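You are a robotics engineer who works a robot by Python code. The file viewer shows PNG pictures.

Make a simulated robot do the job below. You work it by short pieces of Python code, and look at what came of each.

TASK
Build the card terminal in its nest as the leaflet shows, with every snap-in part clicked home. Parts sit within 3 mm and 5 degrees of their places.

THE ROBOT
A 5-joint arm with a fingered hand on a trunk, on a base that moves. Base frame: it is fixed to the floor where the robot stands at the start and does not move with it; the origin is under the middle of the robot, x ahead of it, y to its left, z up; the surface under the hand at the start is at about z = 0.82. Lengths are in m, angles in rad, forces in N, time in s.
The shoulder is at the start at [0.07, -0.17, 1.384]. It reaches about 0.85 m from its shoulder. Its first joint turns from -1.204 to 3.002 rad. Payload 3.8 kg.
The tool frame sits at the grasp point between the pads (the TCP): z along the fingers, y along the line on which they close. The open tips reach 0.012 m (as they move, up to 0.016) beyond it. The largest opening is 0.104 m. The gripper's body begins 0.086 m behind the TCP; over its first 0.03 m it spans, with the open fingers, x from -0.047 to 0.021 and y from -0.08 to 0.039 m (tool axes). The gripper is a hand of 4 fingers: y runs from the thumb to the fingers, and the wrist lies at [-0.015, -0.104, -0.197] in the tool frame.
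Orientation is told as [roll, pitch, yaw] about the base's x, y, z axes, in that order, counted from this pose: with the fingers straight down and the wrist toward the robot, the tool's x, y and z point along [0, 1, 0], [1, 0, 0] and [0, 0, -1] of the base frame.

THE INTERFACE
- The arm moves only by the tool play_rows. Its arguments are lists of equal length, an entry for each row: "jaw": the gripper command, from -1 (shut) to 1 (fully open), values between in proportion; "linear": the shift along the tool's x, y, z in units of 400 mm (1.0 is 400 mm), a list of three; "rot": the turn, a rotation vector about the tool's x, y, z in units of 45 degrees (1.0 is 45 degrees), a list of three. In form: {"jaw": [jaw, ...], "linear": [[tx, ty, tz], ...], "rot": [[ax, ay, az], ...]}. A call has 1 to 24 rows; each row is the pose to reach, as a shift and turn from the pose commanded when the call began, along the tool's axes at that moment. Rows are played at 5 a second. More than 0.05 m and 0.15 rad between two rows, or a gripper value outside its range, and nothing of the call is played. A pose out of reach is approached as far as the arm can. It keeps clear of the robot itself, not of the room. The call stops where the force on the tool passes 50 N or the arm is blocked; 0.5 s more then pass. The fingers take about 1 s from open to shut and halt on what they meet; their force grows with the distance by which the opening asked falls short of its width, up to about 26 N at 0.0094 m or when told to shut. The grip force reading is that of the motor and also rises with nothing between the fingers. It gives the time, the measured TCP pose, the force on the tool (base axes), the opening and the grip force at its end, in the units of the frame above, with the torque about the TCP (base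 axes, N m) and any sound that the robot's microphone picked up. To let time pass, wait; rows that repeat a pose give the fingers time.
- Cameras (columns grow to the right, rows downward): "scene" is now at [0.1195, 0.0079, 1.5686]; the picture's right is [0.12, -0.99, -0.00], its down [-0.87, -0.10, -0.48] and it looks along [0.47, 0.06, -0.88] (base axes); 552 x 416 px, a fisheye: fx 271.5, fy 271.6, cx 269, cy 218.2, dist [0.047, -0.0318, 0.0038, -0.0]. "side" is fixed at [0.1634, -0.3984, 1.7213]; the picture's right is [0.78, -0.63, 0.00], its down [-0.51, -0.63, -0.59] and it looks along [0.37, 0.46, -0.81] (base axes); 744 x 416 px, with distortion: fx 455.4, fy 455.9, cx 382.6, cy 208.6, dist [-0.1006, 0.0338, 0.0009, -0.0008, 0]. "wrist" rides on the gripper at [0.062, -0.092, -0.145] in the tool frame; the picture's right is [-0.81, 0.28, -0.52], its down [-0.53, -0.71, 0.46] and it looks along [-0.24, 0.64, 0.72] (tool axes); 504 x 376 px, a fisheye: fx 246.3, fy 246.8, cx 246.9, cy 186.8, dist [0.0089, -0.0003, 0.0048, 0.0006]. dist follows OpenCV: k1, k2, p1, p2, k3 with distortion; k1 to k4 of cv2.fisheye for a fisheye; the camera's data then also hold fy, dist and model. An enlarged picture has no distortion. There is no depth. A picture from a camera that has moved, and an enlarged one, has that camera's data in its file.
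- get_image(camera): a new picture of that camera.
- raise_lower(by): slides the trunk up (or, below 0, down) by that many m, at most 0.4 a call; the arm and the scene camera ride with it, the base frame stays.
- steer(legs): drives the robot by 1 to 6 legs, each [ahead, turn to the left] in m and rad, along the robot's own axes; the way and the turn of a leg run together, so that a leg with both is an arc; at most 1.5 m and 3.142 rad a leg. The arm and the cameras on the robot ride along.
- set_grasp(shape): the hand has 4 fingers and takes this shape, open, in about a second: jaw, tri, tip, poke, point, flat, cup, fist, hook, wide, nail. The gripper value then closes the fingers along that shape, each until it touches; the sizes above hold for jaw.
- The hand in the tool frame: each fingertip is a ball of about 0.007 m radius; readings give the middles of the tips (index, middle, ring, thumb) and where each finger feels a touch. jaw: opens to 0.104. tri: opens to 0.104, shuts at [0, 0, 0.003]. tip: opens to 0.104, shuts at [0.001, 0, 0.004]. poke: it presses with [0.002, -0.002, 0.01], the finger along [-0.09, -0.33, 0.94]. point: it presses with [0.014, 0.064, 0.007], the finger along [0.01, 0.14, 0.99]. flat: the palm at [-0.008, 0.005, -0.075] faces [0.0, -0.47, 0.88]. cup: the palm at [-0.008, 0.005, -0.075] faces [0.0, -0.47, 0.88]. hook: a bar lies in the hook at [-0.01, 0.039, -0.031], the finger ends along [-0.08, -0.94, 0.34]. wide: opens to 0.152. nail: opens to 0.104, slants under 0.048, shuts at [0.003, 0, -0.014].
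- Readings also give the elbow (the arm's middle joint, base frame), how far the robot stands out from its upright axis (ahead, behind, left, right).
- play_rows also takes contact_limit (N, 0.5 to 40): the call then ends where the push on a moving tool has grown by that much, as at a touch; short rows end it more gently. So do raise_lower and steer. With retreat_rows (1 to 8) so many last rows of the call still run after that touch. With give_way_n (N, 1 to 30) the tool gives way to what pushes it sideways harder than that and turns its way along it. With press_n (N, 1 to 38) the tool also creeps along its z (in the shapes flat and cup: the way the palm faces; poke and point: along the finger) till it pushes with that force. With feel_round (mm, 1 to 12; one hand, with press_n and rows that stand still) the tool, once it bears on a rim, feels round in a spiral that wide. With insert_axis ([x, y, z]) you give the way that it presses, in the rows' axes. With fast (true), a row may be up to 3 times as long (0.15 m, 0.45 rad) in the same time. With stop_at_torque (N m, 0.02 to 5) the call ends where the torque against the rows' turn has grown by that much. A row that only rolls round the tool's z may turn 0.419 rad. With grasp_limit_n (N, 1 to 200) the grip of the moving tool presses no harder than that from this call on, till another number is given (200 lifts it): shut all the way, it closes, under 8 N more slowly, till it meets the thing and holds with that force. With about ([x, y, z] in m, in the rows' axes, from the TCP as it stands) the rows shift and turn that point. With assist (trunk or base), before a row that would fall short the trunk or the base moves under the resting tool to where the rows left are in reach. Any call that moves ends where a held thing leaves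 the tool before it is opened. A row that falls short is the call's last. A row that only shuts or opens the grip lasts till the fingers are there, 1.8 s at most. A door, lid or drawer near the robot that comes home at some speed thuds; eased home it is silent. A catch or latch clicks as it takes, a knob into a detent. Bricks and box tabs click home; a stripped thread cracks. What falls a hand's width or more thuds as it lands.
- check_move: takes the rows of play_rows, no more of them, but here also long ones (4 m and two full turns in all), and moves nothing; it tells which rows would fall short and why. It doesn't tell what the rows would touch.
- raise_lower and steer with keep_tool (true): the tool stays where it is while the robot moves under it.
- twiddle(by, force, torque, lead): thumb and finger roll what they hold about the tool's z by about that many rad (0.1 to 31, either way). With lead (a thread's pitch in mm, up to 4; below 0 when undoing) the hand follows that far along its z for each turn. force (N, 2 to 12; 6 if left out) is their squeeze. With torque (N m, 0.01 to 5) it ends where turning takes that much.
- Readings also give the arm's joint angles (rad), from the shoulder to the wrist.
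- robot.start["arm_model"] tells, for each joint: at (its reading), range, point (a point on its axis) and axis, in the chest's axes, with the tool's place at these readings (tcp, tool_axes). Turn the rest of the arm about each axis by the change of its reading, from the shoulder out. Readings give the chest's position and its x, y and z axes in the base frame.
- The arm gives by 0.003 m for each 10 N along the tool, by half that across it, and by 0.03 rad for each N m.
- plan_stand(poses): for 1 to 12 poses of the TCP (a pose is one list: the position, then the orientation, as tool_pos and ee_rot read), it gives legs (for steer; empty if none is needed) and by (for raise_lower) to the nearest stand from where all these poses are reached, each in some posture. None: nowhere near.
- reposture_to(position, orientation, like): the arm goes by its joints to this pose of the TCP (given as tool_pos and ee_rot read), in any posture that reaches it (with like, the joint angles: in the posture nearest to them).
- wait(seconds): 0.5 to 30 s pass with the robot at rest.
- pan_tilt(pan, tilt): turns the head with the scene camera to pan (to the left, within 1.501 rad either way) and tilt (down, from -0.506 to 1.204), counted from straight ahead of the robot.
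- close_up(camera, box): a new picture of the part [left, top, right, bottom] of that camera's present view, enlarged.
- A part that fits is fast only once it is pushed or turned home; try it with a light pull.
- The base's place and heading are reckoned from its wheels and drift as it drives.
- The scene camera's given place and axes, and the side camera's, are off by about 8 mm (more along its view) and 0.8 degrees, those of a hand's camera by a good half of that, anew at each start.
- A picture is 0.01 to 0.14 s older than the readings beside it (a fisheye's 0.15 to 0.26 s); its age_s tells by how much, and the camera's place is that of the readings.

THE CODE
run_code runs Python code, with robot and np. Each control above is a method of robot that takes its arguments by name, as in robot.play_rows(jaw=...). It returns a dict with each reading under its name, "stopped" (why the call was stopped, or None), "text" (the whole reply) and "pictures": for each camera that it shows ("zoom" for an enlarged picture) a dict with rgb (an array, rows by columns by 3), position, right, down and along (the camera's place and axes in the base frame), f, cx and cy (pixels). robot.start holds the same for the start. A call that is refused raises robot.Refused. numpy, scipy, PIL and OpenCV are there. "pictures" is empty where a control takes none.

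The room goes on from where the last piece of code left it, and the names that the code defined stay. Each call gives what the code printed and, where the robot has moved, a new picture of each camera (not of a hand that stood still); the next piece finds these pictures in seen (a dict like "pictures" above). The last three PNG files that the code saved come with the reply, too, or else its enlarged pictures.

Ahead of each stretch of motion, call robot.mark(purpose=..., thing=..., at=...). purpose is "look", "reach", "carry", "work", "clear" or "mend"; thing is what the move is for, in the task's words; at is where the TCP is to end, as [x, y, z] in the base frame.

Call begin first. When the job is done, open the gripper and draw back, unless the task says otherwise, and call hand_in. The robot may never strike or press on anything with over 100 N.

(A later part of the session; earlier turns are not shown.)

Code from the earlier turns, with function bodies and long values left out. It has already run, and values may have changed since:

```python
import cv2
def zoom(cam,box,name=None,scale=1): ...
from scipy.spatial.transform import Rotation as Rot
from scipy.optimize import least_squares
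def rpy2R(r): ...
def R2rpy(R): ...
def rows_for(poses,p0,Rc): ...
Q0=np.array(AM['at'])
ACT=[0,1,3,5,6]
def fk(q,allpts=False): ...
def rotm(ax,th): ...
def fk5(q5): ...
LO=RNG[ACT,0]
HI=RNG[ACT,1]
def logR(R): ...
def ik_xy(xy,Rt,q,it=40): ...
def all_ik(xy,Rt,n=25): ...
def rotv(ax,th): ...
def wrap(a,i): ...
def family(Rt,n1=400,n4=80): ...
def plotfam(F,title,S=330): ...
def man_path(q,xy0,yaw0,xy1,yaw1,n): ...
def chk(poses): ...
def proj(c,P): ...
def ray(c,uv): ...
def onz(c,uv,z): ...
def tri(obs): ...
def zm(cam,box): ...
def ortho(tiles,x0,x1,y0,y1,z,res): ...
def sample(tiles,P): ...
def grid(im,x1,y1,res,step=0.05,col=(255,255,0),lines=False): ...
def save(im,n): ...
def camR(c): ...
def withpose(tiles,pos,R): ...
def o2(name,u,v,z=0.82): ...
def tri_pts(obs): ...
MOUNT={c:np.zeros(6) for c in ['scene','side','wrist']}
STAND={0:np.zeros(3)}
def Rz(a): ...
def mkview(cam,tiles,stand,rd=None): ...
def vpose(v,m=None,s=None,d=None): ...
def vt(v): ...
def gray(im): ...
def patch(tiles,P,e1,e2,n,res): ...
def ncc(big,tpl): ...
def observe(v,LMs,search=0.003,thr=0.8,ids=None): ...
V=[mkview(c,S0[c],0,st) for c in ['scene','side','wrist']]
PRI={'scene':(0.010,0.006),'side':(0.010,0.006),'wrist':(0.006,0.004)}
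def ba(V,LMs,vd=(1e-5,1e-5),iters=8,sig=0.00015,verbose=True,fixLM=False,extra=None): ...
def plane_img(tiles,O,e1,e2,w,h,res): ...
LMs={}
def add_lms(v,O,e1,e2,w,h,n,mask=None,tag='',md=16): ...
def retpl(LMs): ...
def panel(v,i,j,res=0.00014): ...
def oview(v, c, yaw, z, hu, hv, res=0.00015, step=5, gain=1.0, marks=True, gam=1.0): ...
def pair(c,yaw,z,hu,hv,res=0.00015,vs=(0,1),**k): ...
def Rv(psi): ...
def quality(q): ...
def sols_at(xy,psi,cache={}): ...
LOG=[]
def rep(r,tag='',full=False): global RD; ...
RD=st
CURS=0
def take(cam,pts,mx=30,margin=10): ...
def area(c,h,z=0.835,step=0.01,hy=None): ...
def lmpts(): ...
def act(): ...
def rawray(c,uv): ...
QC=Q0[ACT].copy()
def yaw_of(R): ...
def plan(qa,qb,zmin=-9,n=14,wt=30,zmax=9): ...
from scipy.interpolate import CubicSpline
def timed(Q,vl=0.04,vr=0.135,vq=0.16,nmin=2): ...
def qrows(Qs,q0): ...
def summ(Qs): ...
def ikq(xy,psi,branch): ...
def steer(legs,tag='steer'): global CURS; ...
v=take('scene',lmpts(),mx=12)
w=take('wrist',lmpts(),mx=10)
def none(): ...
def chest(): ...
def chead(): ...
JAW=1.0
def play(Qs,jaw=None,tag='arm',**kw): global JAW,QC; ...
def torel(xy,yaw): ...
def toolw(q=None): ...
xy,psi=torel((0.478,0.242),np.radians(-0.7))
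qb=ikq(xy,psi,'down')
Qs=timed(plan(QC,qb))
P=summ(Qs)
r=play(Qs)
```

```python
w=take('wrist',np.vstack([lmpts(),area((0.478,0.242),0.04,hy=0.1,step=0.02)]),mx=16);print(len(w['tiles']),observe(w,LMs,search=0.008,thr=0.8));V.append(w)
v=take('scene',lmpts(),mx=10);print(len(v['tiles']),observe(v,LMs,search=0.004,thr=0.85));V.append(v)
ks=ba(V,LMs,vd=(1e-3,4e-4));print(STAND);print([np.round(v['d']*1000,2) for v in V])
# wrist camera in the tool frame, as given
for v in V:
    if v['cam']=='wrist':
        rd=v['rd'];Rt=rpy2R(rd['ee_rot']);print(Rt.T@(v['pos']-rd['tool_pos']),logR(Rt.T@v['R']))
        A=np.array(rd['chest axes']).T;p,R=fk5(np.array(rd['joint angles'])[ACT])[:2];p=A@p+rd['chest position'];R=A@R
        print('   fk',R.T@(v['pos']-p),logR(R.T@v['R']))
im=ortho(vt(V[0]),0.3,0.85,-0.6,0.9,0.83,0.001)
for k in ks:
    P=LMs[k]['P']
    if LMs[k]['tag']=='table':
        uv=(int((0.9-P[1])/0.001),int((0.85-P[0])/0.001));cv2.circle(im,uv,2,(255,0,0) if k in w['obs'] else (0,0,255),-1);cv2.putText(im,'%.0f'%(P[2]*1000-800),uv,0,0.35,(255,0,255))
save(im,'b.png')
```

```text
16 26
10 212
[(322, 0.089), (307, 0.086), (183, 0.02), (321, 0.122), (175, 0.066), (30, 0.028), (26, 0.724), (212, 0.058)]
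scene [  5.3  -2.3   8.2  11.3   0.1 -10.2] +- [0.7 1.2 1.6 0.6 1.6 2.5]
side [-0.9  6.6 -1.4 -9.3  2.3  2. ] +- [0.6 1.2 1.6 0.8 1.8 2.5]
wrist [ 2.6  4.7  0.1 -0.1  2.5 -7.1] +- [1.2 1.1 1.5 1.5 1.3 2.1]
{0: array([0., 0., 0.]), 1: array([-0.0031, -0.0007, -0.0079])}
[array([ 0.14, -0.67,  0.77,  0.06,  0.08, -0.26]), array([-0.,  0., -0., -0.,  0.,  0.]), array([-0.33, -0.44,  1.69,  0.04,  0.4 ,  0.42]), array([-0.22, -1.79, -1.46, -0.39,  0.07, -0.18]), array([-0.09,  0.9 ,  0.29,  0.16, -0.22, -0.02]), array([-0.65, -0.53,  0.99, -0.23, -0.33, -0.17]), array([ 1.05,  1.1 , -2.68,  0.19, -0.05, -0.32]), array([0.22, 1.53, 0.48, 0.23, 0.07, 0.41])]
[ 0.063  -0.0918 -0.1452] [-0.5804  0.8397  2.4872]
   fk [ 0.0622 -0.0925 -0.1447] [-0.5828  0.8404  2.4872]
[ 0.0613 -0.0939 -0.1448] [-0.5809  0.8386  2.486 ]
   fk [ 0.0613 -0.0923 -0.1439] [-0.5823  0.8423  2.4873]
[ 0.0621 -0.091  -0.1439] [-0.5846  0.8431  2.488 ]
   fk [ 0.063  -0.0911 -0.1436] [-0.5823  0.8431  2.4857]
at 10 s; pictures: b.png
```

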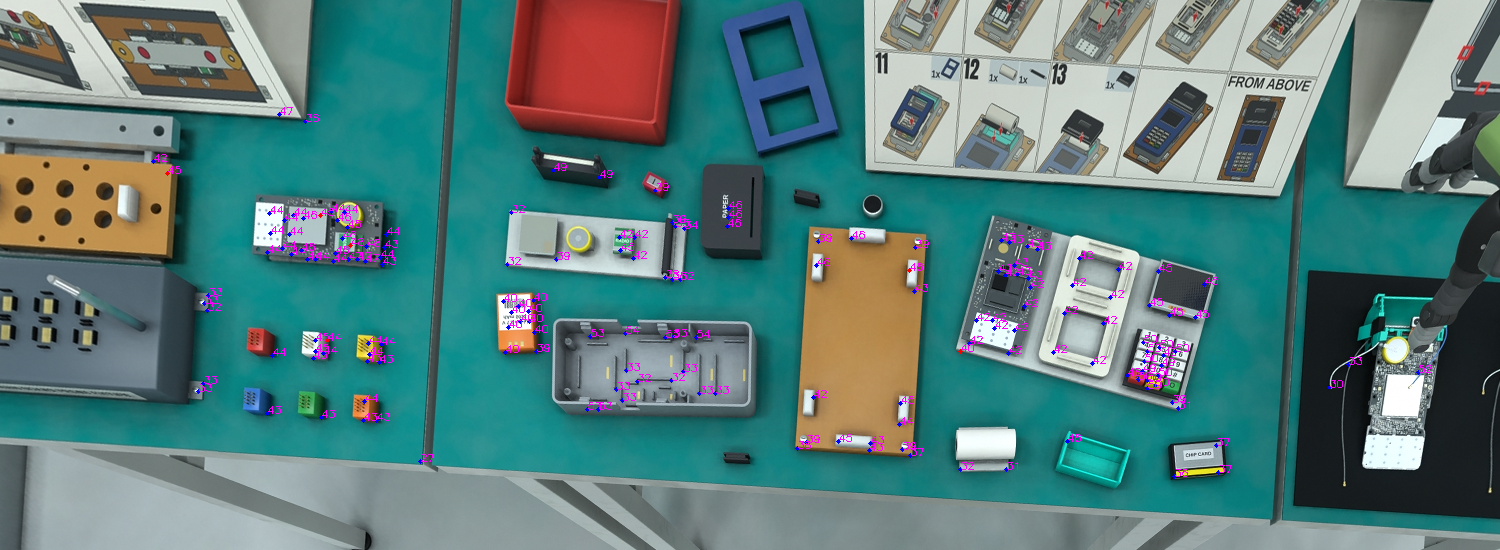

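```python
w['obs']={};w['d'][:]=0
ks=ba(V,LMs,vd=(1e-3,4e-4),verbose=False)
def shifts(v):
    p,R=vpose(v);out=[]
    for k,d in v['obs'].items():
        L=LMs[k];n=np.cross(L['e1'],L['e2']);d=R@d;X=p+d*((L['P']-p)@n)/(d@n);out.append(np.r_[k,L['P'],(X-L['P'])*1000])
    return np.array(out)
print(observe(w,LMs,search=0.02,thr=0.85));print(np.round(shifts(w),2)[::2])
a=ortho(vt(w),0.36,0.72,0.0,0.45,0.835,0.0006);b=ortho(vt(V[0]),0.36,0.72,0.0,0.45,0.835,0.0006)
save(np.hstack([a,b]),'a.png')
```

```text
66
[[  0.     0.8   -0.01   1.08  -1.58  10.4   -3.84]
 [  8.     0.8   -0.02   1.07  -1.64  10.32  -3.95]
 [ 11.     0.8   -0.1    1.07  -1.82   8.52  -4.06]
 [ 16.     0.8   -0.1    1.09  -1.79   8.42  -4.01]
 [ 19.     0.8   -0.05   1.08  -1.64   9.68  -3.88]
 [ 22.     0.79  -0.13   1.07  -1.85   7.84  -4.05]
 [ 27.     0.8   -0.12   1.09  -1.87   7.94  -4.09]
 [ 33.     0.8    0.02   1.07  -1.58  11.1   -3.91]
 [ 41.     0.79  -0.11   1.07  -1.89   8.11  -4.15]
 [ 60.     0.78  -0.11   1.06  -1.95   8.39  -4.27]
 [ 81.     0.79  -0.02   1.06  -1.69  10.57  -4.05]
 [117.     0.77  -0.08   1.03  -2.08   9.44  -4.62]
 [148.     0.79  -0.06   1.07  -1.77   9.7   -4.1 ]
 [190.     0.59   0.63   0.85   3.63  12.91   0.  ]
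 [197.     0.59   0.6    0.85   3.14  12.97   0.  ]
 [207.     0.59   0.56   0.85   2.41  13.75   0.  ]
 [222.     0.59   0.53   0.85   1.8   14.1    0.  ]
 [230.     0.58   0.55   0.85   2.41  14.24   0.  ]
 [249.     0.62   0.23   0.85  -3.31  17.96   0.  ]
 [260.     0.5   -0.05   0.84   1.28  -3.06   0.  ]
 [265.     0.51   0.39   0.85   0.34  17.17   0.  ]
 [272.     0.62   0.56   0.85   1.92  13.28   0.  ]
 [277.     0.65   0.24   0.85  -4.63  16.85   0.  ]
 [279.     0.5    0.57   0.85   4.02  15.25   0.  ]
 [316.     0.61   0.51   0.85   1.24  14.24   0.  ]
 [327.     0.58   0.59   0.85   3.11  13.62   0.  ]
 [355.     0.61   0.61   0.85 -10.3   14.05   0.  ]
 [359.     0.58   0.51   0.85   1.73  14.68   0.  ]
 [373.     0.59   0.61   0.85   3.19  12.82   0.  ]
 [431.     0.6    0.55   0.85   2.4   13.54   0.  ]
 [443.     0.58   0.58   0.85   2.92  13.72   0.  ]
 [462.     0.58   0.56   0.85   2.57  13.99   0.  ]
 [479.     0.67   0.73   0.85   6.88   8.7    0.  ]]
at 10 s; pictures: a.png
```

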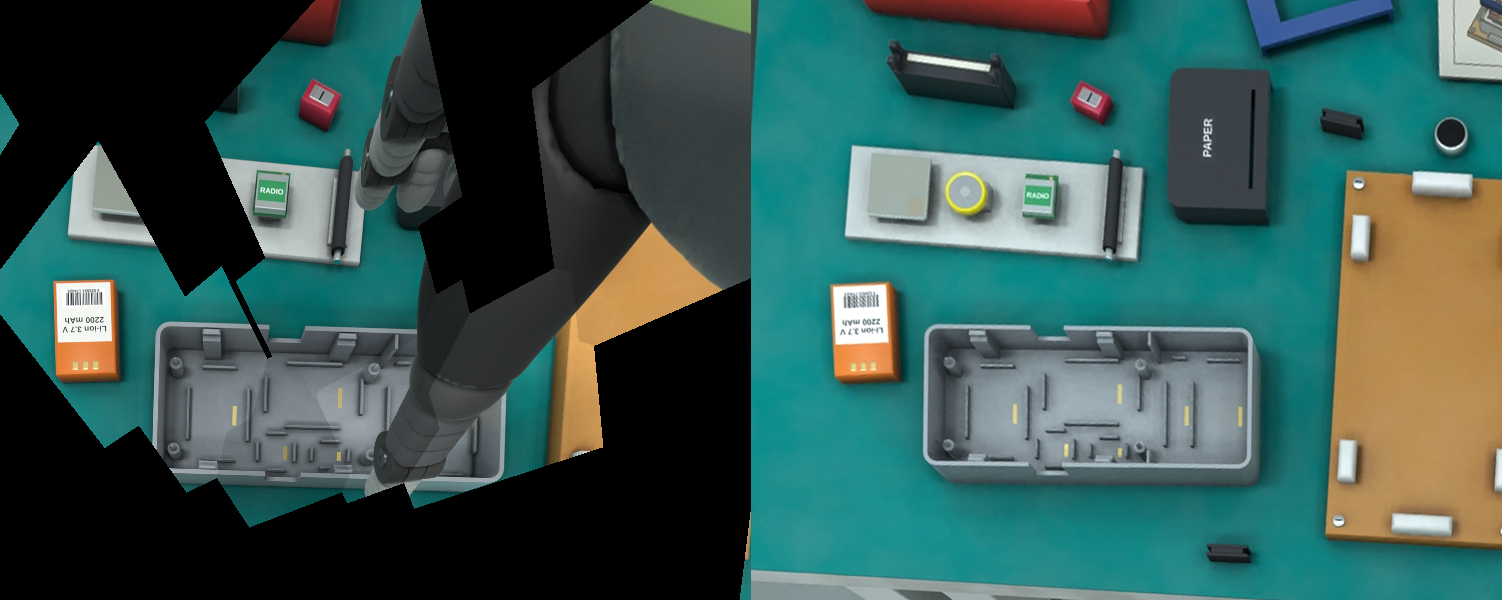

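```python
sh=shifts(w)
for row in sh:
    if row[5]<5 or abs(row[4])>8: w['obs'].pop(int(row[0]))
ks=ba(V,LMs,vd=(1e-3,4e-4),iters=12);retpl(LMs)
print(observe(w,LMs,search=0.003,thr=0.8))
ks=ba(V,LMs,vd=(1e-3,4e-4));print(STAND);print([np.round(v['d']*1000,1).tolist() for v in V])
for k in ks:
    P=LMs[k]['P']
    if LMs[k]['tag']=='table' and P[2]<np.percentile([LMs[k]['P'][2] for k in ks],4): print(k,P)
none()
```

```text
[(322, 0.09), (307, 0.093), (183, 0.021), (321, 0.13), (175, 0.062), (30, 0.035), (62, 0.025), (212, 0.056)]
scene [  5.5  -3.6   6.5  10.4  -3.9 -13.5] +- [0.7 1.1 1.6 0.6 1.6 2.5]
side [-0.6  5.7 -4.1 -2.3  0.8 -6.2] +- [0.6 1.2 1.5 0.7 1.8 2.5]
wrist [ 5.6  1.7 -4.2  4.5  1.7  3.5] +- [1.2 1.1 1.5 1.5 1.3 2.1]
97
[(322, 0.028), (307, 0.089), (183, 0.02), (321, 0.131), (175, 0.063), (30, 0.032), (97, 0.043), (212, 0.05)]
scene [  5.3  -3.6   6.6  10.4  -3.9 -13. ] +- [0.7 1.1 1.6 0.6 1.6 2.5]
side [-0.8  5.2 -3.8 -1.7  0.8 -5.9] +- [0.6 1.1 1.5 0.7 1.8 2.5]
wrist [ 6.1  1.5 -4.   4.3  2.   4. ] +- [1.2 1.1 1.5 1.5 1.3 2.1]
{0: array([0., 0., 0.]), 1: array([-0.0013, -0.0002, -0.0055])}
[[0.0, -1.0, -0.4, 0.5, 0.1, -0.2], [-0.0, 0.0, -0.0, -0.0, 0.0, -0.0], [-2.0, 1.4, 3.7, -0.1, -0.0, 0.0], [-0.3, -2.3, -2.5, -0.3, 0.1, -0.1], [0.1, 1.4, 1.4, -0.1, -0.3, -0.1], [-2.9, 2.5, 4.6, 0.1, -0.4, -0.4], [5.0, -3.9, -8.4, 0.0, 0.4, 0.4], [0.3, 1.9, 1.6, 0.0, 0.0, 0.3]]
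163 [0.5567 0.7151 0.8192]
196 [ 0.4736 -0.4369  0.8174]
229 [0.6506 0.4001 0.8191]
242 [0.5819 0.2268 0.8193]
244 [ 0.3881 -0.0598  0.8191]
255 [ 0.3891 -0.1066  0.8187]
257 [ 0.4519 -0.2823  0.8183]
260 [ 0.5125 -0.0563  0.8192]
387 [0.3956 0.4931 0.8132]
400 [0.4891 0.2245 0.817 ]
424 [0.5499 0.7115 0.8185]
461 [0.5652 0.7106 0.8189]
469 [0.4776 0.2709 0.8187]
at 10 s; pictures: none, as the robot has not moved
```

```python
print([ (v['cam'],v['tiles'][0].get('age_s')) for v in V])
r=rep(robot.wait(seconds=0.5),'wait')
w2=take('wrist',lmpts(),mx=8);w2['d']=w['d'].copy();print(w2['pos']-w['pos'],logR(w2['R']@w['R'].T),w2['tiles'][0]['age_s'])
print(observe(w2,LMs,search=0.016,thr=0.85));print(np.round(shifts(w2),2)[::8])
none()
```

```text
[('scene', 0.241), ('side', 0.117), ('wrist', 0.167), ('scene', 0.226), ('scene', 0.24), ('wrist', 0.166), ('wrist', 0.173), ('scene', 0.214)]
wait t=10.1 pos [0.4793, 0.2489, 0.9146] rot [0.003, 0.001, -0.003] F [-0.5, 0.7, -0.3] M [0.01, 0.02, 0.01] w 0.1036 g 0.1 | mean force: [0.11, 0.01, 0.26]
[ 0.     -0.0004 -0.0002] [-0.0009 -0.0009  0.0021] 0.185
81
[[  0.     0.83  -0.01   1.07   0.34   8.2   -0.27]
 [ 17.     0.83  -0.05   1.08   0.34   8.97  -0.34]
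 [ 38.     0.83  -0.07   1.08   0.37   9.71  -0.38]
 [ 87.     0.78  -0.07   0.99   1.05   8.72   0.92]
 [180.     0.54  -0.08   0.83   2.7    0.73   0.  ]
 [198.     0.75   0.64   0.83  -8.9    2.71   0.  ]
 [235.     0.54   0.38   0.83  -2.98  -0.82   0.  ]
 [270.     0.62   0.57   0.83  -6.95  -0.01   0.  ]
 [327.     0.6    0.61   0.83  -7.87  -0.38   0.  ]
 [377.     0.7    0.77   0.83 -12.12   2.2    0.  ]
 [480.     0.6    0.53   0.83  -6.37  -0.15   0.  ]]
at 10 s; pictures: scene, wrist, side
```

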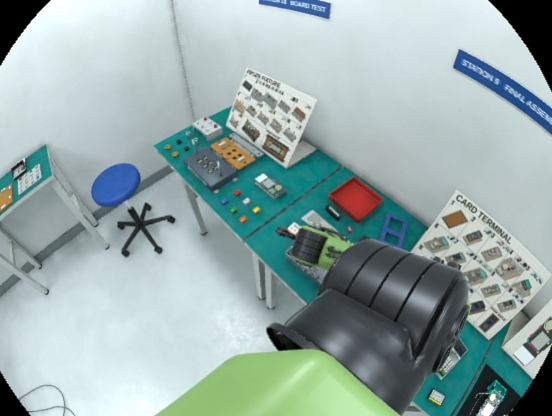

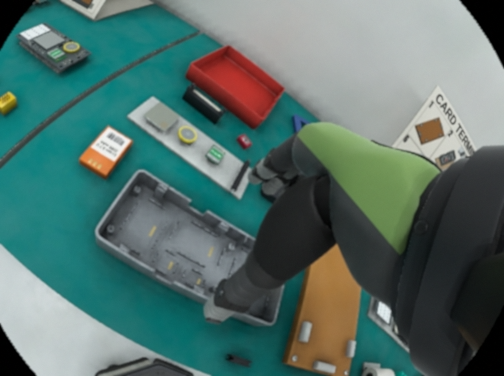

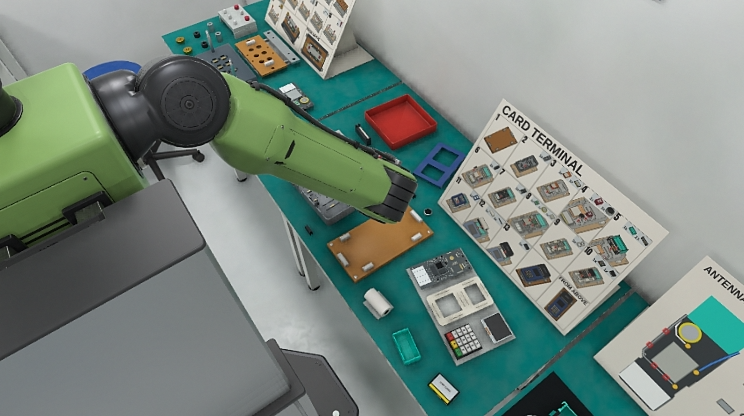

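```python
import inspect
V.append(w2)
for i in (3,4,5,6): V[i]['loose']=True
def vprior(v,vd):
    if v['cam']=='side': return np.full(6,1e-6)
    return np.repeat((0.03,0.02) if v.get('loose') else vd,3)
def ba(V,LMs,vd=(1e-3,4e-4),iters=8,sig=0.00015,verbose=True):
    cams=['scene','side','wrist'];stands=sorted({v['stand'] for v in V if v['stand']!=0 and v['cam']!='side'})
    ks=[k for k in LMs if sum(k in v['obs'] for v in V)>=2];ki={k:i for i,k in enumerate(ks)}
    nC=18+3*len(stands)+6*len(V);X=np.array([LMs[k]['P'] for k in ks]);s00={s:STAND[s].copy() for s in stands}
    for it in range(iters):
        A=np.zeros((nC,nC));b=np.zeros(nC);B=np.zeros((len(ks),3,nC));C=np.tile(np.eye(3)*1e-2,(len(ks),1,1));bl=np.zeros((len(ks),3));stats=[]
        for iv,v in enumerate(V):
            kk=[k for k in v['obs'] if k in ki]
            if not kk: stats.append((0,0));v['res']={};continue
            ii=np.array([ki[k] for k in kk]);D=np.array([v['obs'][k] for k in kk])
            t1=np.cross(D,[0.1,1,0]);t1/=np.linalg.norm(t1,axis=1)[:,None];t2=np.cross(D,t1);Tn=np.stack([t1,t2],1)
            p,R=vpose(v);dist=np.linalg.norm(X[ii]-p,axis=1);sg=sig*np.maximum(dist,0.5)/0.8
            def f(p,R):
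                Y=(X[ii]-p)@R;return np.einsum('nij,nj->ni',Tn,Y/np.linalg.norm(Y,axis=1)[:,None])*(dist/sg)[:,None]
            r=f(p,R);cols=[];J=[];c0=6*cams.index(v['cam'])
            for j in range(6):
                m=MOUNT[v['cam']].copy();m[j]+=1e-6;J.append((f(*vpose(v,m=m))-r)/1e-6);cols.append(c0+j)
            for j in range(6): J.append(J[j]);cols.append(18+3*len(stands)+6*iv+j)
            if v['cam']!='side' and v['stand']!=0:
                for j in range(3):
                    s=STAND[v['stand']].copy();s[j]+=1e-6;J.append((f(*vpose(v,s=s))-r)/1e-6);cols.append(18+3*stands.index(v['stand'])+j)
            J=np.stack(J,-1);JL=np.einsum('nij,kj->nik',Tn,R)/sg[:,None,None]
            rn=np.linalg.norm(r,axis=1);w=1/(1+(rn/max(2.0,60/3**it))**2);sw=np.sqrt(w)
            v['res']=dict(zip(kk,rn*sg));stats.append((len(kk),round(float(np.median(rn*sg))*1000,3)))
            J=J*sw[:,None,None];JL=JL*sw[:,None,None];r=r*sw[:,None]
            A[np.ix_(cols,cols)]+=np.einsum('nij,nik->jk',J,J);b[cols]-=np.einsum('nij,ni->j',J,r)
            B[ii[:,None,None],np.arange(3)[None,:,None],np.array(cols)[None,None,:]]+=np.einsum('nij,nik->njk',JL,J)
            C[ii]+=np.einsum('nij,nik->njk',JL,JL);bl[ii]-=np.einsum('nij,ni->nj',JL,r)
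        x=np.r_[np.concatenate([MOUNT[c] for c in cams]),np.concatenate([STAND[s] for s in stands]+[[]]),np.concatenate([v['d'] for v in V])]
        sp=np.r_[np.concatenate([np.repeat(PRI[c],3) for c in cams]),np.full(3*len(stands),1.0),np.concatenate([vprior(v,vd) for v in V])]
        A+=np.diag(1/sp**2);b-=x/sp**2
        Ci=np.linalg.inv(C);CB=np.einsum('nij,njk->nik',Ci,B)
        S=A-B.reshape(-1,nC).T@CB.reshape(-1,nC);bs=b-np.einsum('nik,ni->k',CB,bl)
        dx=np.linalg.solve(S,bs);X=X+np.einsum('nij,nj->ni',Ci,bl)-CB@dx;x=x+dx
        for i,c in enumerate(cams):MOUNT[c]=x[6*i:6*i+6].copy()
        for i,s in enumerate(stands):STAND[s]=x[18+3*i:21+3*i].copy()
        for i,v in enumerate(V):v['d']=x[18+3*len(stands)+6*i:][:6].copy()
    for k,P in zip(ks,X):LMs[k]['P']=P
    if verbose:
        sd=np.sqrt(np.diag(np.linalg.inv(S)));print(stats)
        for i,c in enumerate(cams):print(c,np.round(MOUNT[c]*1000,1),'+-',np.round(sd[6*i:6*i+6]*1000,1))
    return ks
ks=ba(V,LMs,iters=12);retpl(LMs)
for v in V[1:]: observe(v,LMs,search=0.002,thr=0.85)
ks=ba(V,LMs);print(STAND);print([np.round(v['d']*1000,1).tolist() for v in V])
for k in [229,242,244,255,257,260]: print(k,LMs[k]['P'])
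none()
```

```text
[(322, 0.031), (307, 0.089), (183, 0.023), (321, 0.13), (175, 0.065), (30, 0.043), (97, 0.044), (212, 0.057), (81, 0.053)]
scene [  3.   -4.1   5.8  11.2  -5.3 -10.9] +- [1.9 1.9 3.1 2.6 2.4 3.1]
side [-3.1  4.9 -3.1 -2.8 -1.6 -1.5] +- [1.5 2.1 3.1 2.4 2.3 3.2]
wrist [ 1.5  3.6 -1.7  3.5  0.1 -0. ] +- [2.7 1.8 2.5 2.4 2.2 2.2]
[(322, 0.089), (308, 0.088), (184, 0.026), (318, 0.117), (175, 0.051), (33, 0.047), (95, 0.038), (212, 0.049), (89, 0.036)]
scene [  3.   -4.1   5.7  11.5  -5.5 -11.1] +- [1.9 1.9 3.1 2.6 2.4 3.1]
side [-3.3  4.7 -3.  -2.5 -1.9 -1.8] +- [1.5 2.1 3.1 2.4 2.3 3.2]
wrist [ 1.2  3.3 -1.9  3.9 -0.1 -0.3] +- [2.7 1.8 2.5 2.4 2.2 2.2]
{0: array([0., 0., 0.]), 1: array([-0.0014, -0.0022, -0.0098])}
[[0.0, 0.5, 0.3, 0.2, -0.1, -0.4], [-0.0, 0.0, -0.0, -0.0, -0.0, -0.0], [0.4, -0.5, 0.4, -0.2, -0.0, 0.1], [1.2, 0.4, -2.8, -3.4, 0.5, -0.4], [-0.6, -1.3, -0.3, 0.0, -0.5, -0.1], [0.9, -4.9, 2.0, 0.1, -1.0, 0.4], [10.0, -7.7, -14.8, 2.4, 3.0, 0.3], [0.0, -0.5, -0.2, -0.1, 0.1, 0.4], [-0.4, 0.6, -0.4, 0.3, 0.0, -0.1]]
229 [0.6457 0.3941 0.8254]
242 [0.5779 0.2227 0.8255]
244 [ 0.3864 -0.0606  0.826 ]
255 [ 0.3867 -0.107   0.8264]
257 [ 0.4491 -0.2807  0.8257]
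260 [ 0.5091 -0.0572  0.8258]
at 10 s; pictures: none, as the robot has not moved
```

```python
M0={'scene':np.array([2.6,-3.1,6.1,9.9,-2.8,-6.3])/1000,'side':np.array([-4.6,2.5,-2,-4.1,-1.8,5.4])/1000}
def regauge():
    global GS
    A=[];B=[]
    for k in LMs:
        if k in V[0]['obs'] and k in V[1]['obs'] and -0.4<LMs[k]['P'][1]<0.45 and LMs[k]['tag']=='table':
            ob=[]
            for v in V[:2]:
                p,R=vpose(v,m=M0[v['cam']],d=np.zeros(6));ob.append((p,p+R@v['obs'][k]))
            A.append(tri_pts(ob)[0]);B.append(LMs[k]['P'])
    A=np.array(A);B=np.array(B);a=A.mean(0);b=B.mean(0)
    U,S_,Vt=np.linalg.svd((B-b).T@(A-a));R=U@np.diag([1,1,np.linalg.det(U@Vt)])@Vt;s=S_.sum()/((A-a)**2).sum()
    GS=(s,R,b-s*R@a);print('gauge s %.4f'%s,'rot',logR(R)*1000,'shift',(b-a)*1000,'rms',np.std(s*(A-a)@R.T+b-B,axis=0)*1000)
def g0(c,yaw,z,u=0,v=0,dyaw=0):
    s,R,t=GS;y=np.radians(yaw);P=np.array([c[0]+(u*np.cos(y)-v*np.sin(y))/1000,c[1]+(u*np.sin(y)+v*np.cos(y))/1000,z])
    return s*R@P+t,y+np.radians(dyaw)+logR(R)[2]
regauge()
NOMS=[]
def addnom(v):
    rd=v['rd'];Rt=rpy2R(rd['ee_rot']);NOMS.append(np.r_[Rt.T@(v['pos']-rd['tool_pos']),logR(Rt.T@v['R'])])
    A=np.array(rd['chest axes']).T;p,R=fk5(np.array(rd['joint angles'])[ACT])[:2];p=A@p+rd['chest position'];R=A@R
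    NOMS.append(np.r_[R.T@(v['pos']-p),logR(R.T@v['R'])])
for v in V:
    if v['cam']=='wrist': addnom(v)
def cam_in_tool():
    n=np.mean(NOMS,0);R=Rot.from_rotvec(n[3:]).as_matrix();m=MOUNT['wrist']
    return n[:3]+R@m[3:],R@Rot.from_rotvec(m[:3]).as_matrix()
def tool_from(v):
    p,R=vpose(v);pc,Rc=cam_in_tool();Rt=R@Rc.T;return p-Rt@pc,Rt
print(np.mean(NOMS,0),cam_in_tool()[0])
p,R=tool_from(w2);print('tool',p,R2rpy(R),'cmd',toolw()[0],R2rpy(toolw()[1]))
SH,SHy=g0((0.4745,0.2445),-90,0.8507,2.3,3.0,-0.78);print(SH,np.degrees(SHy))
ZT=g0((0.5,0.1),0,0.8245)[0][2];print(ZT)
save(np.hstack([oview(x,SH,SHy,SH[2],0.103,0.047,0.00022) for x in (V[0],V[1],w)]),'a.png')
```

```text
gauge s 1.0113 rot [-3.2243 -2.2654 -1.3469] shift [ 4.7758 -0.2655 -1.7928] rms [0.3136 0.308  0.5407]
[ 0.0622 -0.0919 -0.1442 -0.5819  0.8417  2.4871] [ 0.0592 -0.0909 -0.1465]
tool [0.4812 0.2412 0.9146] [ 0.0024 -0.0003 -0.0139] cmd [0.4803 0.2399 0.9149] [ 0.      0.0002 -0.0147]
[0.4819 0.2441 0.8484] -90.85717035359049
0.8223737615362179
at 10 s; pictures: a.png
```

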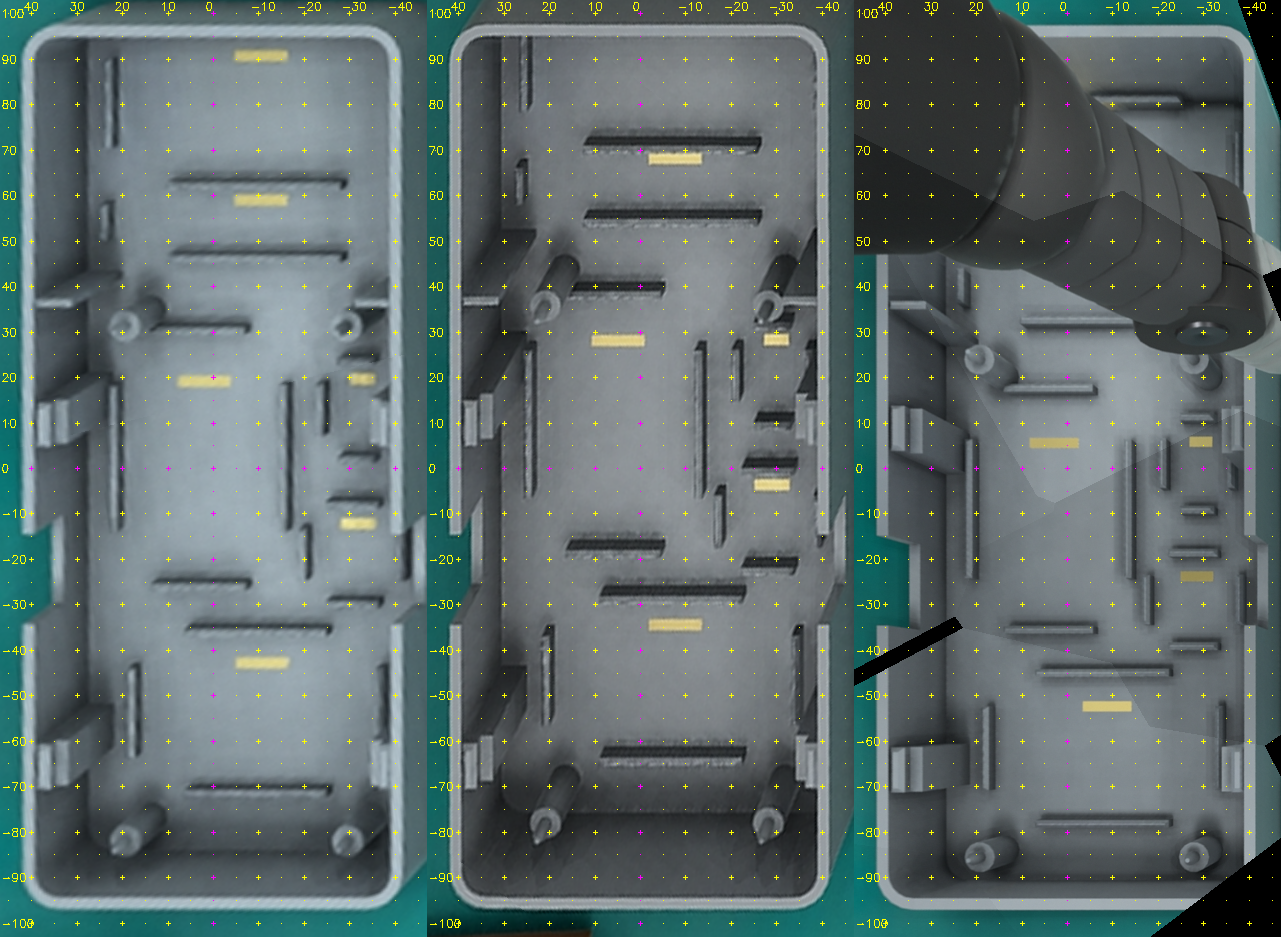

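```python
def trunk(by,tag='trunk',**k):
    z0=RD['chest position'][2];r=rep(robot.raise_lower(by=float(by),**k),tag)
    print('  chest z',r['chest position'][2],'moved %.4f'%(r['chest position'][2]-z0),'dq',np.round((np.array(r['joint angles'])[ACT]-QC)*1000));return r
def rest(s=0.5):
    r=robot.wait(seconds=s);global RD;RD=r;LOG.append(('wait',{k:v for k,v in r.items() if k!='pictures'}))
    extra=[l for l in r['text'].split('\n') if 'ound' in l or 'click' in l or 'touch' in l or 'mean' in l]
    print('rest',r['tool_pos'],'w',r['gripper_width'],'g',r['grip_force'],extra);return r
robot.mark(purpose='reach',thing='bottom shell',at=[0.481,0.242,0.8415])
trunk(-0.073,contact_limit=8);rest()
w=take('wrist',np.vstack([lmpts(),area(SH,0.04,hy=0.1,step=0.02,z=0.85)]),mx=16);addnom(w);print(observe(w,LMs,search=0.004,thr=0.85));V.append(w)
v=take('scene',lmpts(),mx=10);print(observe(v,LMs,search=0.004,thr=0.85));V.append(v)
ks=ba(V,LMs);regauge();p,R=tool_from(w);print('tool',p,R2rpy(R),'cmd',toolw()[0])
SH,SHy=g0((0.4745,0.2445),-90,0.8507,2.3,3.0,-0.78);print(SH,np.degrees(SHy),g0((0.5,0.1),0,0.8245)[0][2]);none()
```

```text
trunk t=15.1 pos [0.4798, 0.2494, 0.842] rot [0.003, 0.002, -0.003] F [-0.5, 0.4, -0.5] M [-0.03, 0.0, 0.01] w 0.1036 g 0.0 
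  chest z 1.3126 moved -0.0718 dq [ 2. -1. -5.  7. -1.]
rest [0.4798, 0.2496, 0.842] w 0.1036 g 0.1 ['mean force: [0.35, 0.11, 0.22]']
84
244
[(322, 0.092), (308, 0.09), (184, 0.026), (318, 0.124), (175, 0.051), (33, 0.047), (95, 0.038), (212, 0.05), (89, 0.046), (84, 0.04), (244, 0.061)]
scene [  3.1  -4.4   5.6  11.6  -5.6 -12.1] +- [1.6 1.9 3.  2.5 2.3 3. ]
side [-3.2  4.4 -3.3 -2.3 -2.1 -3. ] +- [1.3 1.9 3.  2.2 2.2 3. ]
wrist [ 1.5  3.1 -2.2  4.5 -0.2 -0.6] +- [2.5 1.7 2.4 2.4 2.  2.2]
gauge s 1.0124 rot [-3.1205 -1.7929 -0.8928] shift [ 4.8445 -0.1317 -1.5968] rms [0.2919 0.3052 0.5692]
tool [0.4808 0.2422 0.8421] [ 0.0022  0.0015 -0.013 ] cmd [0.4797 0.2416 0.8431]
[0.4818 0.2444 0.8486] -90.83115242232437 0.8225735394417089
at 16 s; pictures: scene, wrist, side
```

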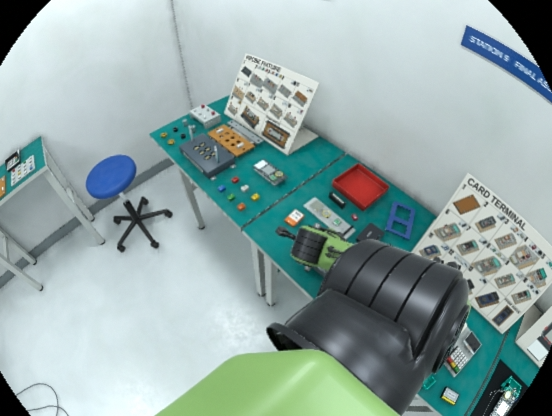

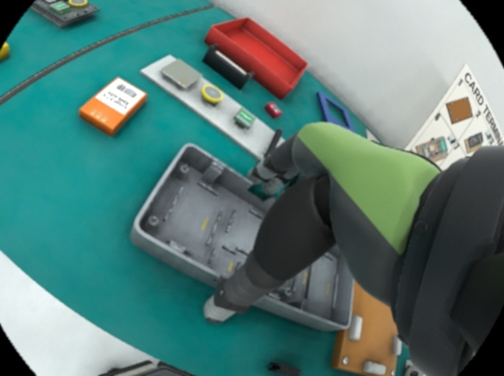

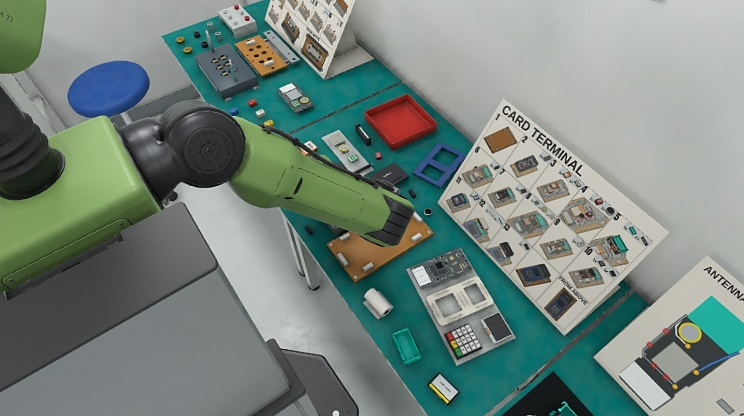

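```python
def grip(j,lim=None,tag='grip',n=1,**k):
    global JAW
    if lim is not None: k['grasp_limit_n']=lim
    r=rep(robot.play_rows(jaw=[float(j)]*n,linear=[[0,0,0]]*n,rot=[[0,0,0]]*n,**k),tag);JAW=float(j);print('  tips',np.round(np.array(r['fingertips'])*1000,1).tolist());return r
r=grip(-1,12)
robot.mark(purpose='carry',thing='bottom shell',at=[0.515,0.042,0.852])
trunk(0.075);rest();none()
```

```text
grip t=17.4 pos [0.4759, 0.2488, 0.8436] rot [0.001, 0.009, -0.003] F [6.2, -1.0, 9.9] M [0.01, 0.36, 0.02] w 0.0734 g 11.3 | mean force: [1.83, -0.26, 3.5] | touch: [[0.0074, 0.0413, 0.0055], [-0.0118, 0.0411, 0.0043], [-0.0281, 0.0417, -0.0002], [-0.0018, -0.041, 0.0104]] | joints allow a turn about the tool's z of: [0.175, -0.698]
  tips [[5.8, 45.1, 3.7], [-10.2, 46.6, 4.0], [-27.9, 47.7, -0.2], [-0.9, -38.7, 3.3]]
trunk t=18.9 pos [0.4787, 0.2489, 0.9165] rot [-0.002, 0.0, -0.003] F [0.1, 0.2, 0.5] M [0.01, 0.0, 0.01] w 0.0726 g 12.0 | touch: [[0.0073, 0.039, 0.0058], [-0.0112, 0.0394, 0.0031], [-0.0278, 0.041, 0.0009], [-0.0062, -0.0446, 0.0113]]
  chest z 1.383 moved 0.0718 dq [ 4.  3.  4. -7. -2.]
rest [0.4787, 0.2486, 0.9162] w 0.0726 g 12.2 ['mean force: [-0.13, -0.19, -0.53]', 'touch: [[0.0072, 0.0389, 0.0061], [-0.0115, 0.0395, 0.0035], [-0.0284, 0.0396, 0.002], [-0.0063, -0.0444, 0.0111]]']
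at 19 s; pictures: scene, wrist, side
```

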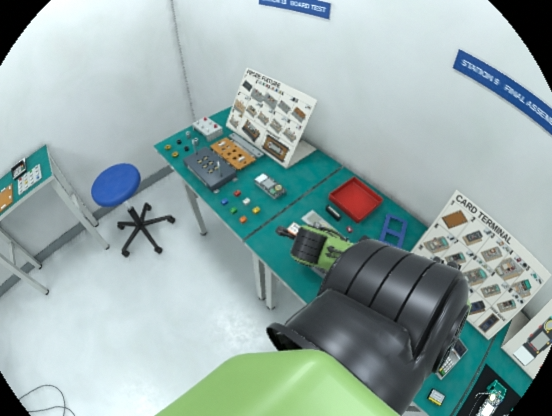

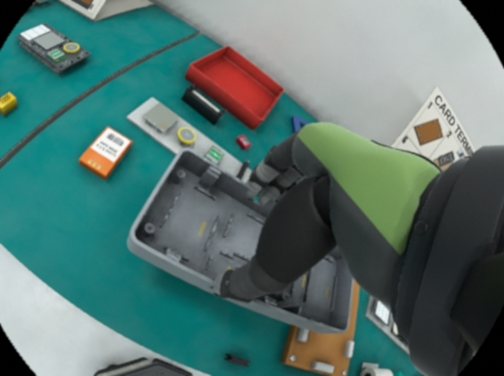

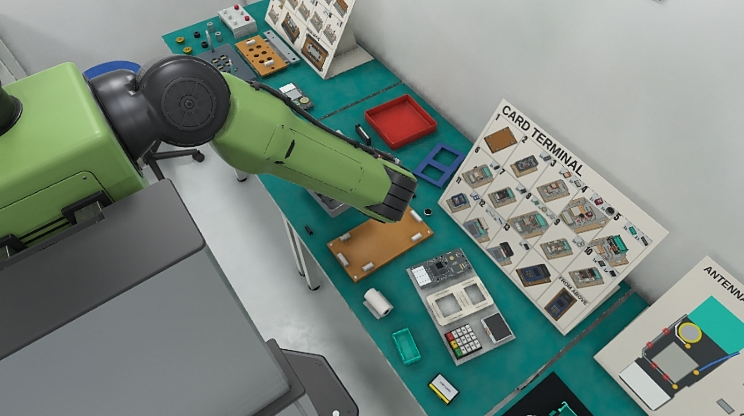

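```python
print(RD['fingertips'])
a=zm('wrist',[120,140,370,350])['rgb'];b=zm('wrist',[195,245,285,335])['rgb'];c=zm('wrist',[215,140,305,230])['rgb']
save(np.hstack([a,b,c]),'a.png')
a=zm('side',[290,170,380,230])['rgb'];b=zm('scene',[270,210,350,290])['rgb']
save(np.hstack([a,cv2.resize(b,(417,417))]),'b.png')
```

```text
[[0.0059, 0.0435, 0.0036], [-0.0105, 0.0441, 0.0037], [-0.0282, 0.0451, 0.0005], [-0.0006, -0.0404, 0.0041]]
at 19 s; pictures: a.png, b.png
```

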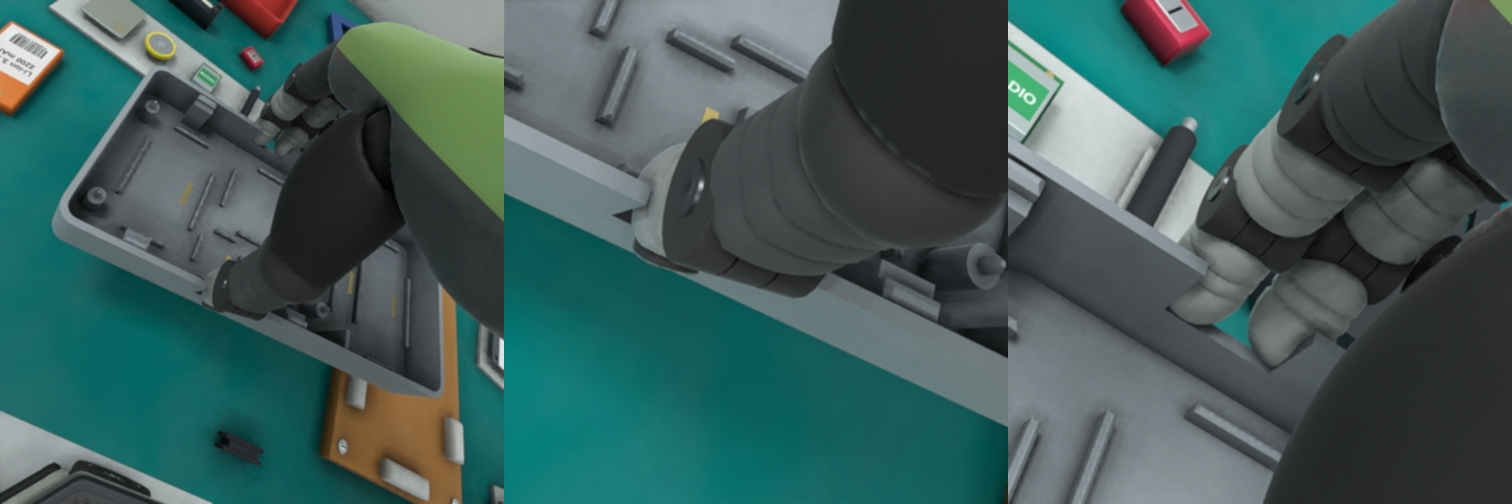

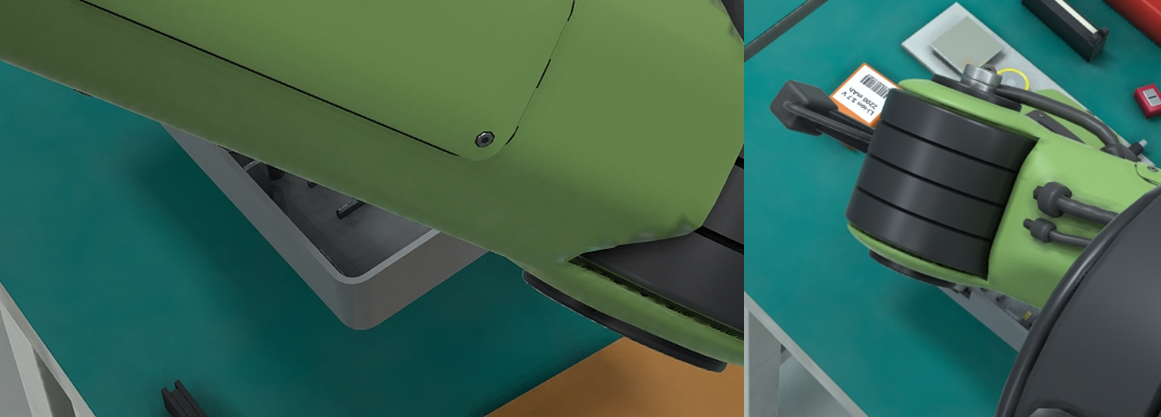

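```python
def toolcam(tiles):
    pc,Rc=cam_in_tool();return withpose(tiles,pc,Rc)
def draw(c,P,col=(255,0,0),closed=False,im=None,r=0,sc=1):
    im=c['rgb'].copy() if im is None else im;uv=(proj(c,np.array(P))+0.5)*sc-0.5
    if r: 
        for a in uv: cv2.circle(im,(int(round(a[0]*16)),int(round(a[1]*16))),r*16,col,1,cv2.LINE_AA,4)
    else: cv2.polylines(im,[np.round(uv*16).astype(np.int32)],closed,col,1,cv2.LINE_AA,4)
    return im
def loc(c,yaw,pts): return np.array(c)+np.array(pts)/1000@Rz(yaw).T
raw=withpose([w['raw']],*vpose(w))[0];im=cv2.resize(raw['rgb'],None,fx=3,fy=3,interpolation=cv2.INTER_CUBIC)
for s in (1,-1): draw(raw,loc(SH,SHy,[[-35,41*s,0],[-35,41*s,-11],[-14,41*s,-11],[-14,41*s,0]]),im=im,sc=3)
draw(raw,loc(SH,SHy,[[97,41,0],[97,-41,0],[-97,-41,0],[-97,41,0]]),(255,255,0),im=im,r=3,sc=3)
p,R=tool_from(w);draw(raw,p+np.array(w['rd']['fingertips'])@R.T,(255,0,255),im=im,r=4,sc=3)
save(im[380:1050,350:1150],'a.png')
```

```text
at 19 s; pictures: a.png
```

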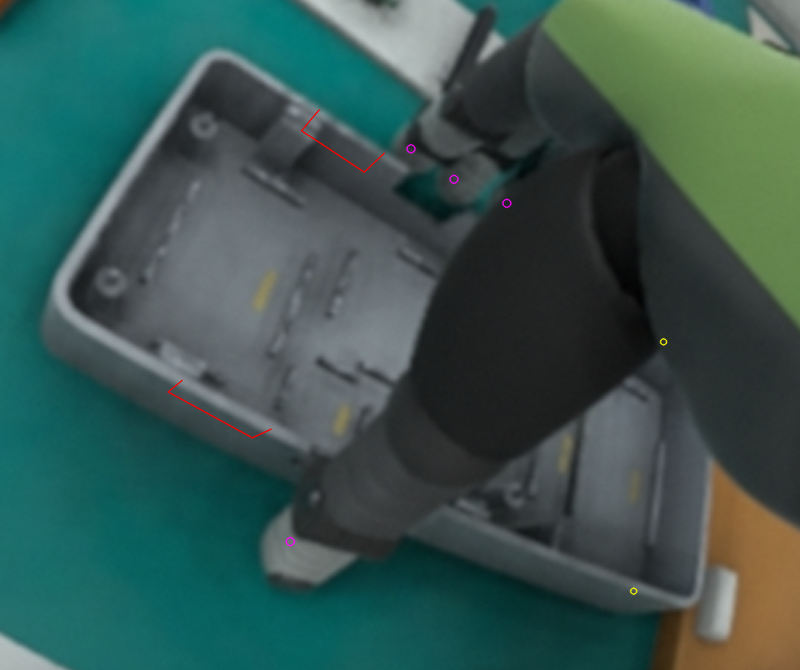

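```python
print(vpose(w),vpose(w2)[0],w['d'],w['pos'],w['rd']['tool_pos'])
print(np.round(shifts(w),2)[::10])
save(np.hstack([oview(x,SH,SHy,SH[2],0.15,0.06,0.0004,step=10) for x in ([dict(w2['raw'],position=vpose(w2)[0],right=vpose(w2)[1][:,0],down=vpose(w2)[1][:,1],along=vpose(w2)[1][:,2])],[raw],w,V[0])]),'a.png')
```

```text
(array([0.391 , 0.3019, 0.9894]), array([[ 0.265 , -0.7195,  0.6419],
       [-0.8133, -0.5244, -0.2521],
       [ 0.518 , -0.4553, -0.7242]])) [0.3908 0.3016 1.0617] [ 0.0003 -0.0005 -0.0004  0.0003  0.     -0.    ] [0.3886 0.3112 0.9864] [0.4798, 0.2496, 0.842]
[[  0.     0.83  -0.01   1.07   0.02   0.12   0.02]
 [ 16.     0.82  -0.11   1.08  -0.01  -0.08  -0.  ]
 [ 32.     0.82  -0.     1.07   0.04   0.15   0.05]
 [ 78.     0.8   -0.12   1.03   0.01  -0.06   0.03]
 [148.     0.82  -0.06   1.06  -0.01  -0.07  -0.01]
 [230.     0.6    0.56   0.84   0.01   0.06   0.  ]
 [270.     0.61   0.56   0.84   0.11   0.01   0.  ]
 [359.     0.59   0.53   0.84   0.05   0.02   0.  ]
 [463.     0.63   0.56   0.84   0.21   0.08   0.  ]]
at 19 s; pictures: a.png
```

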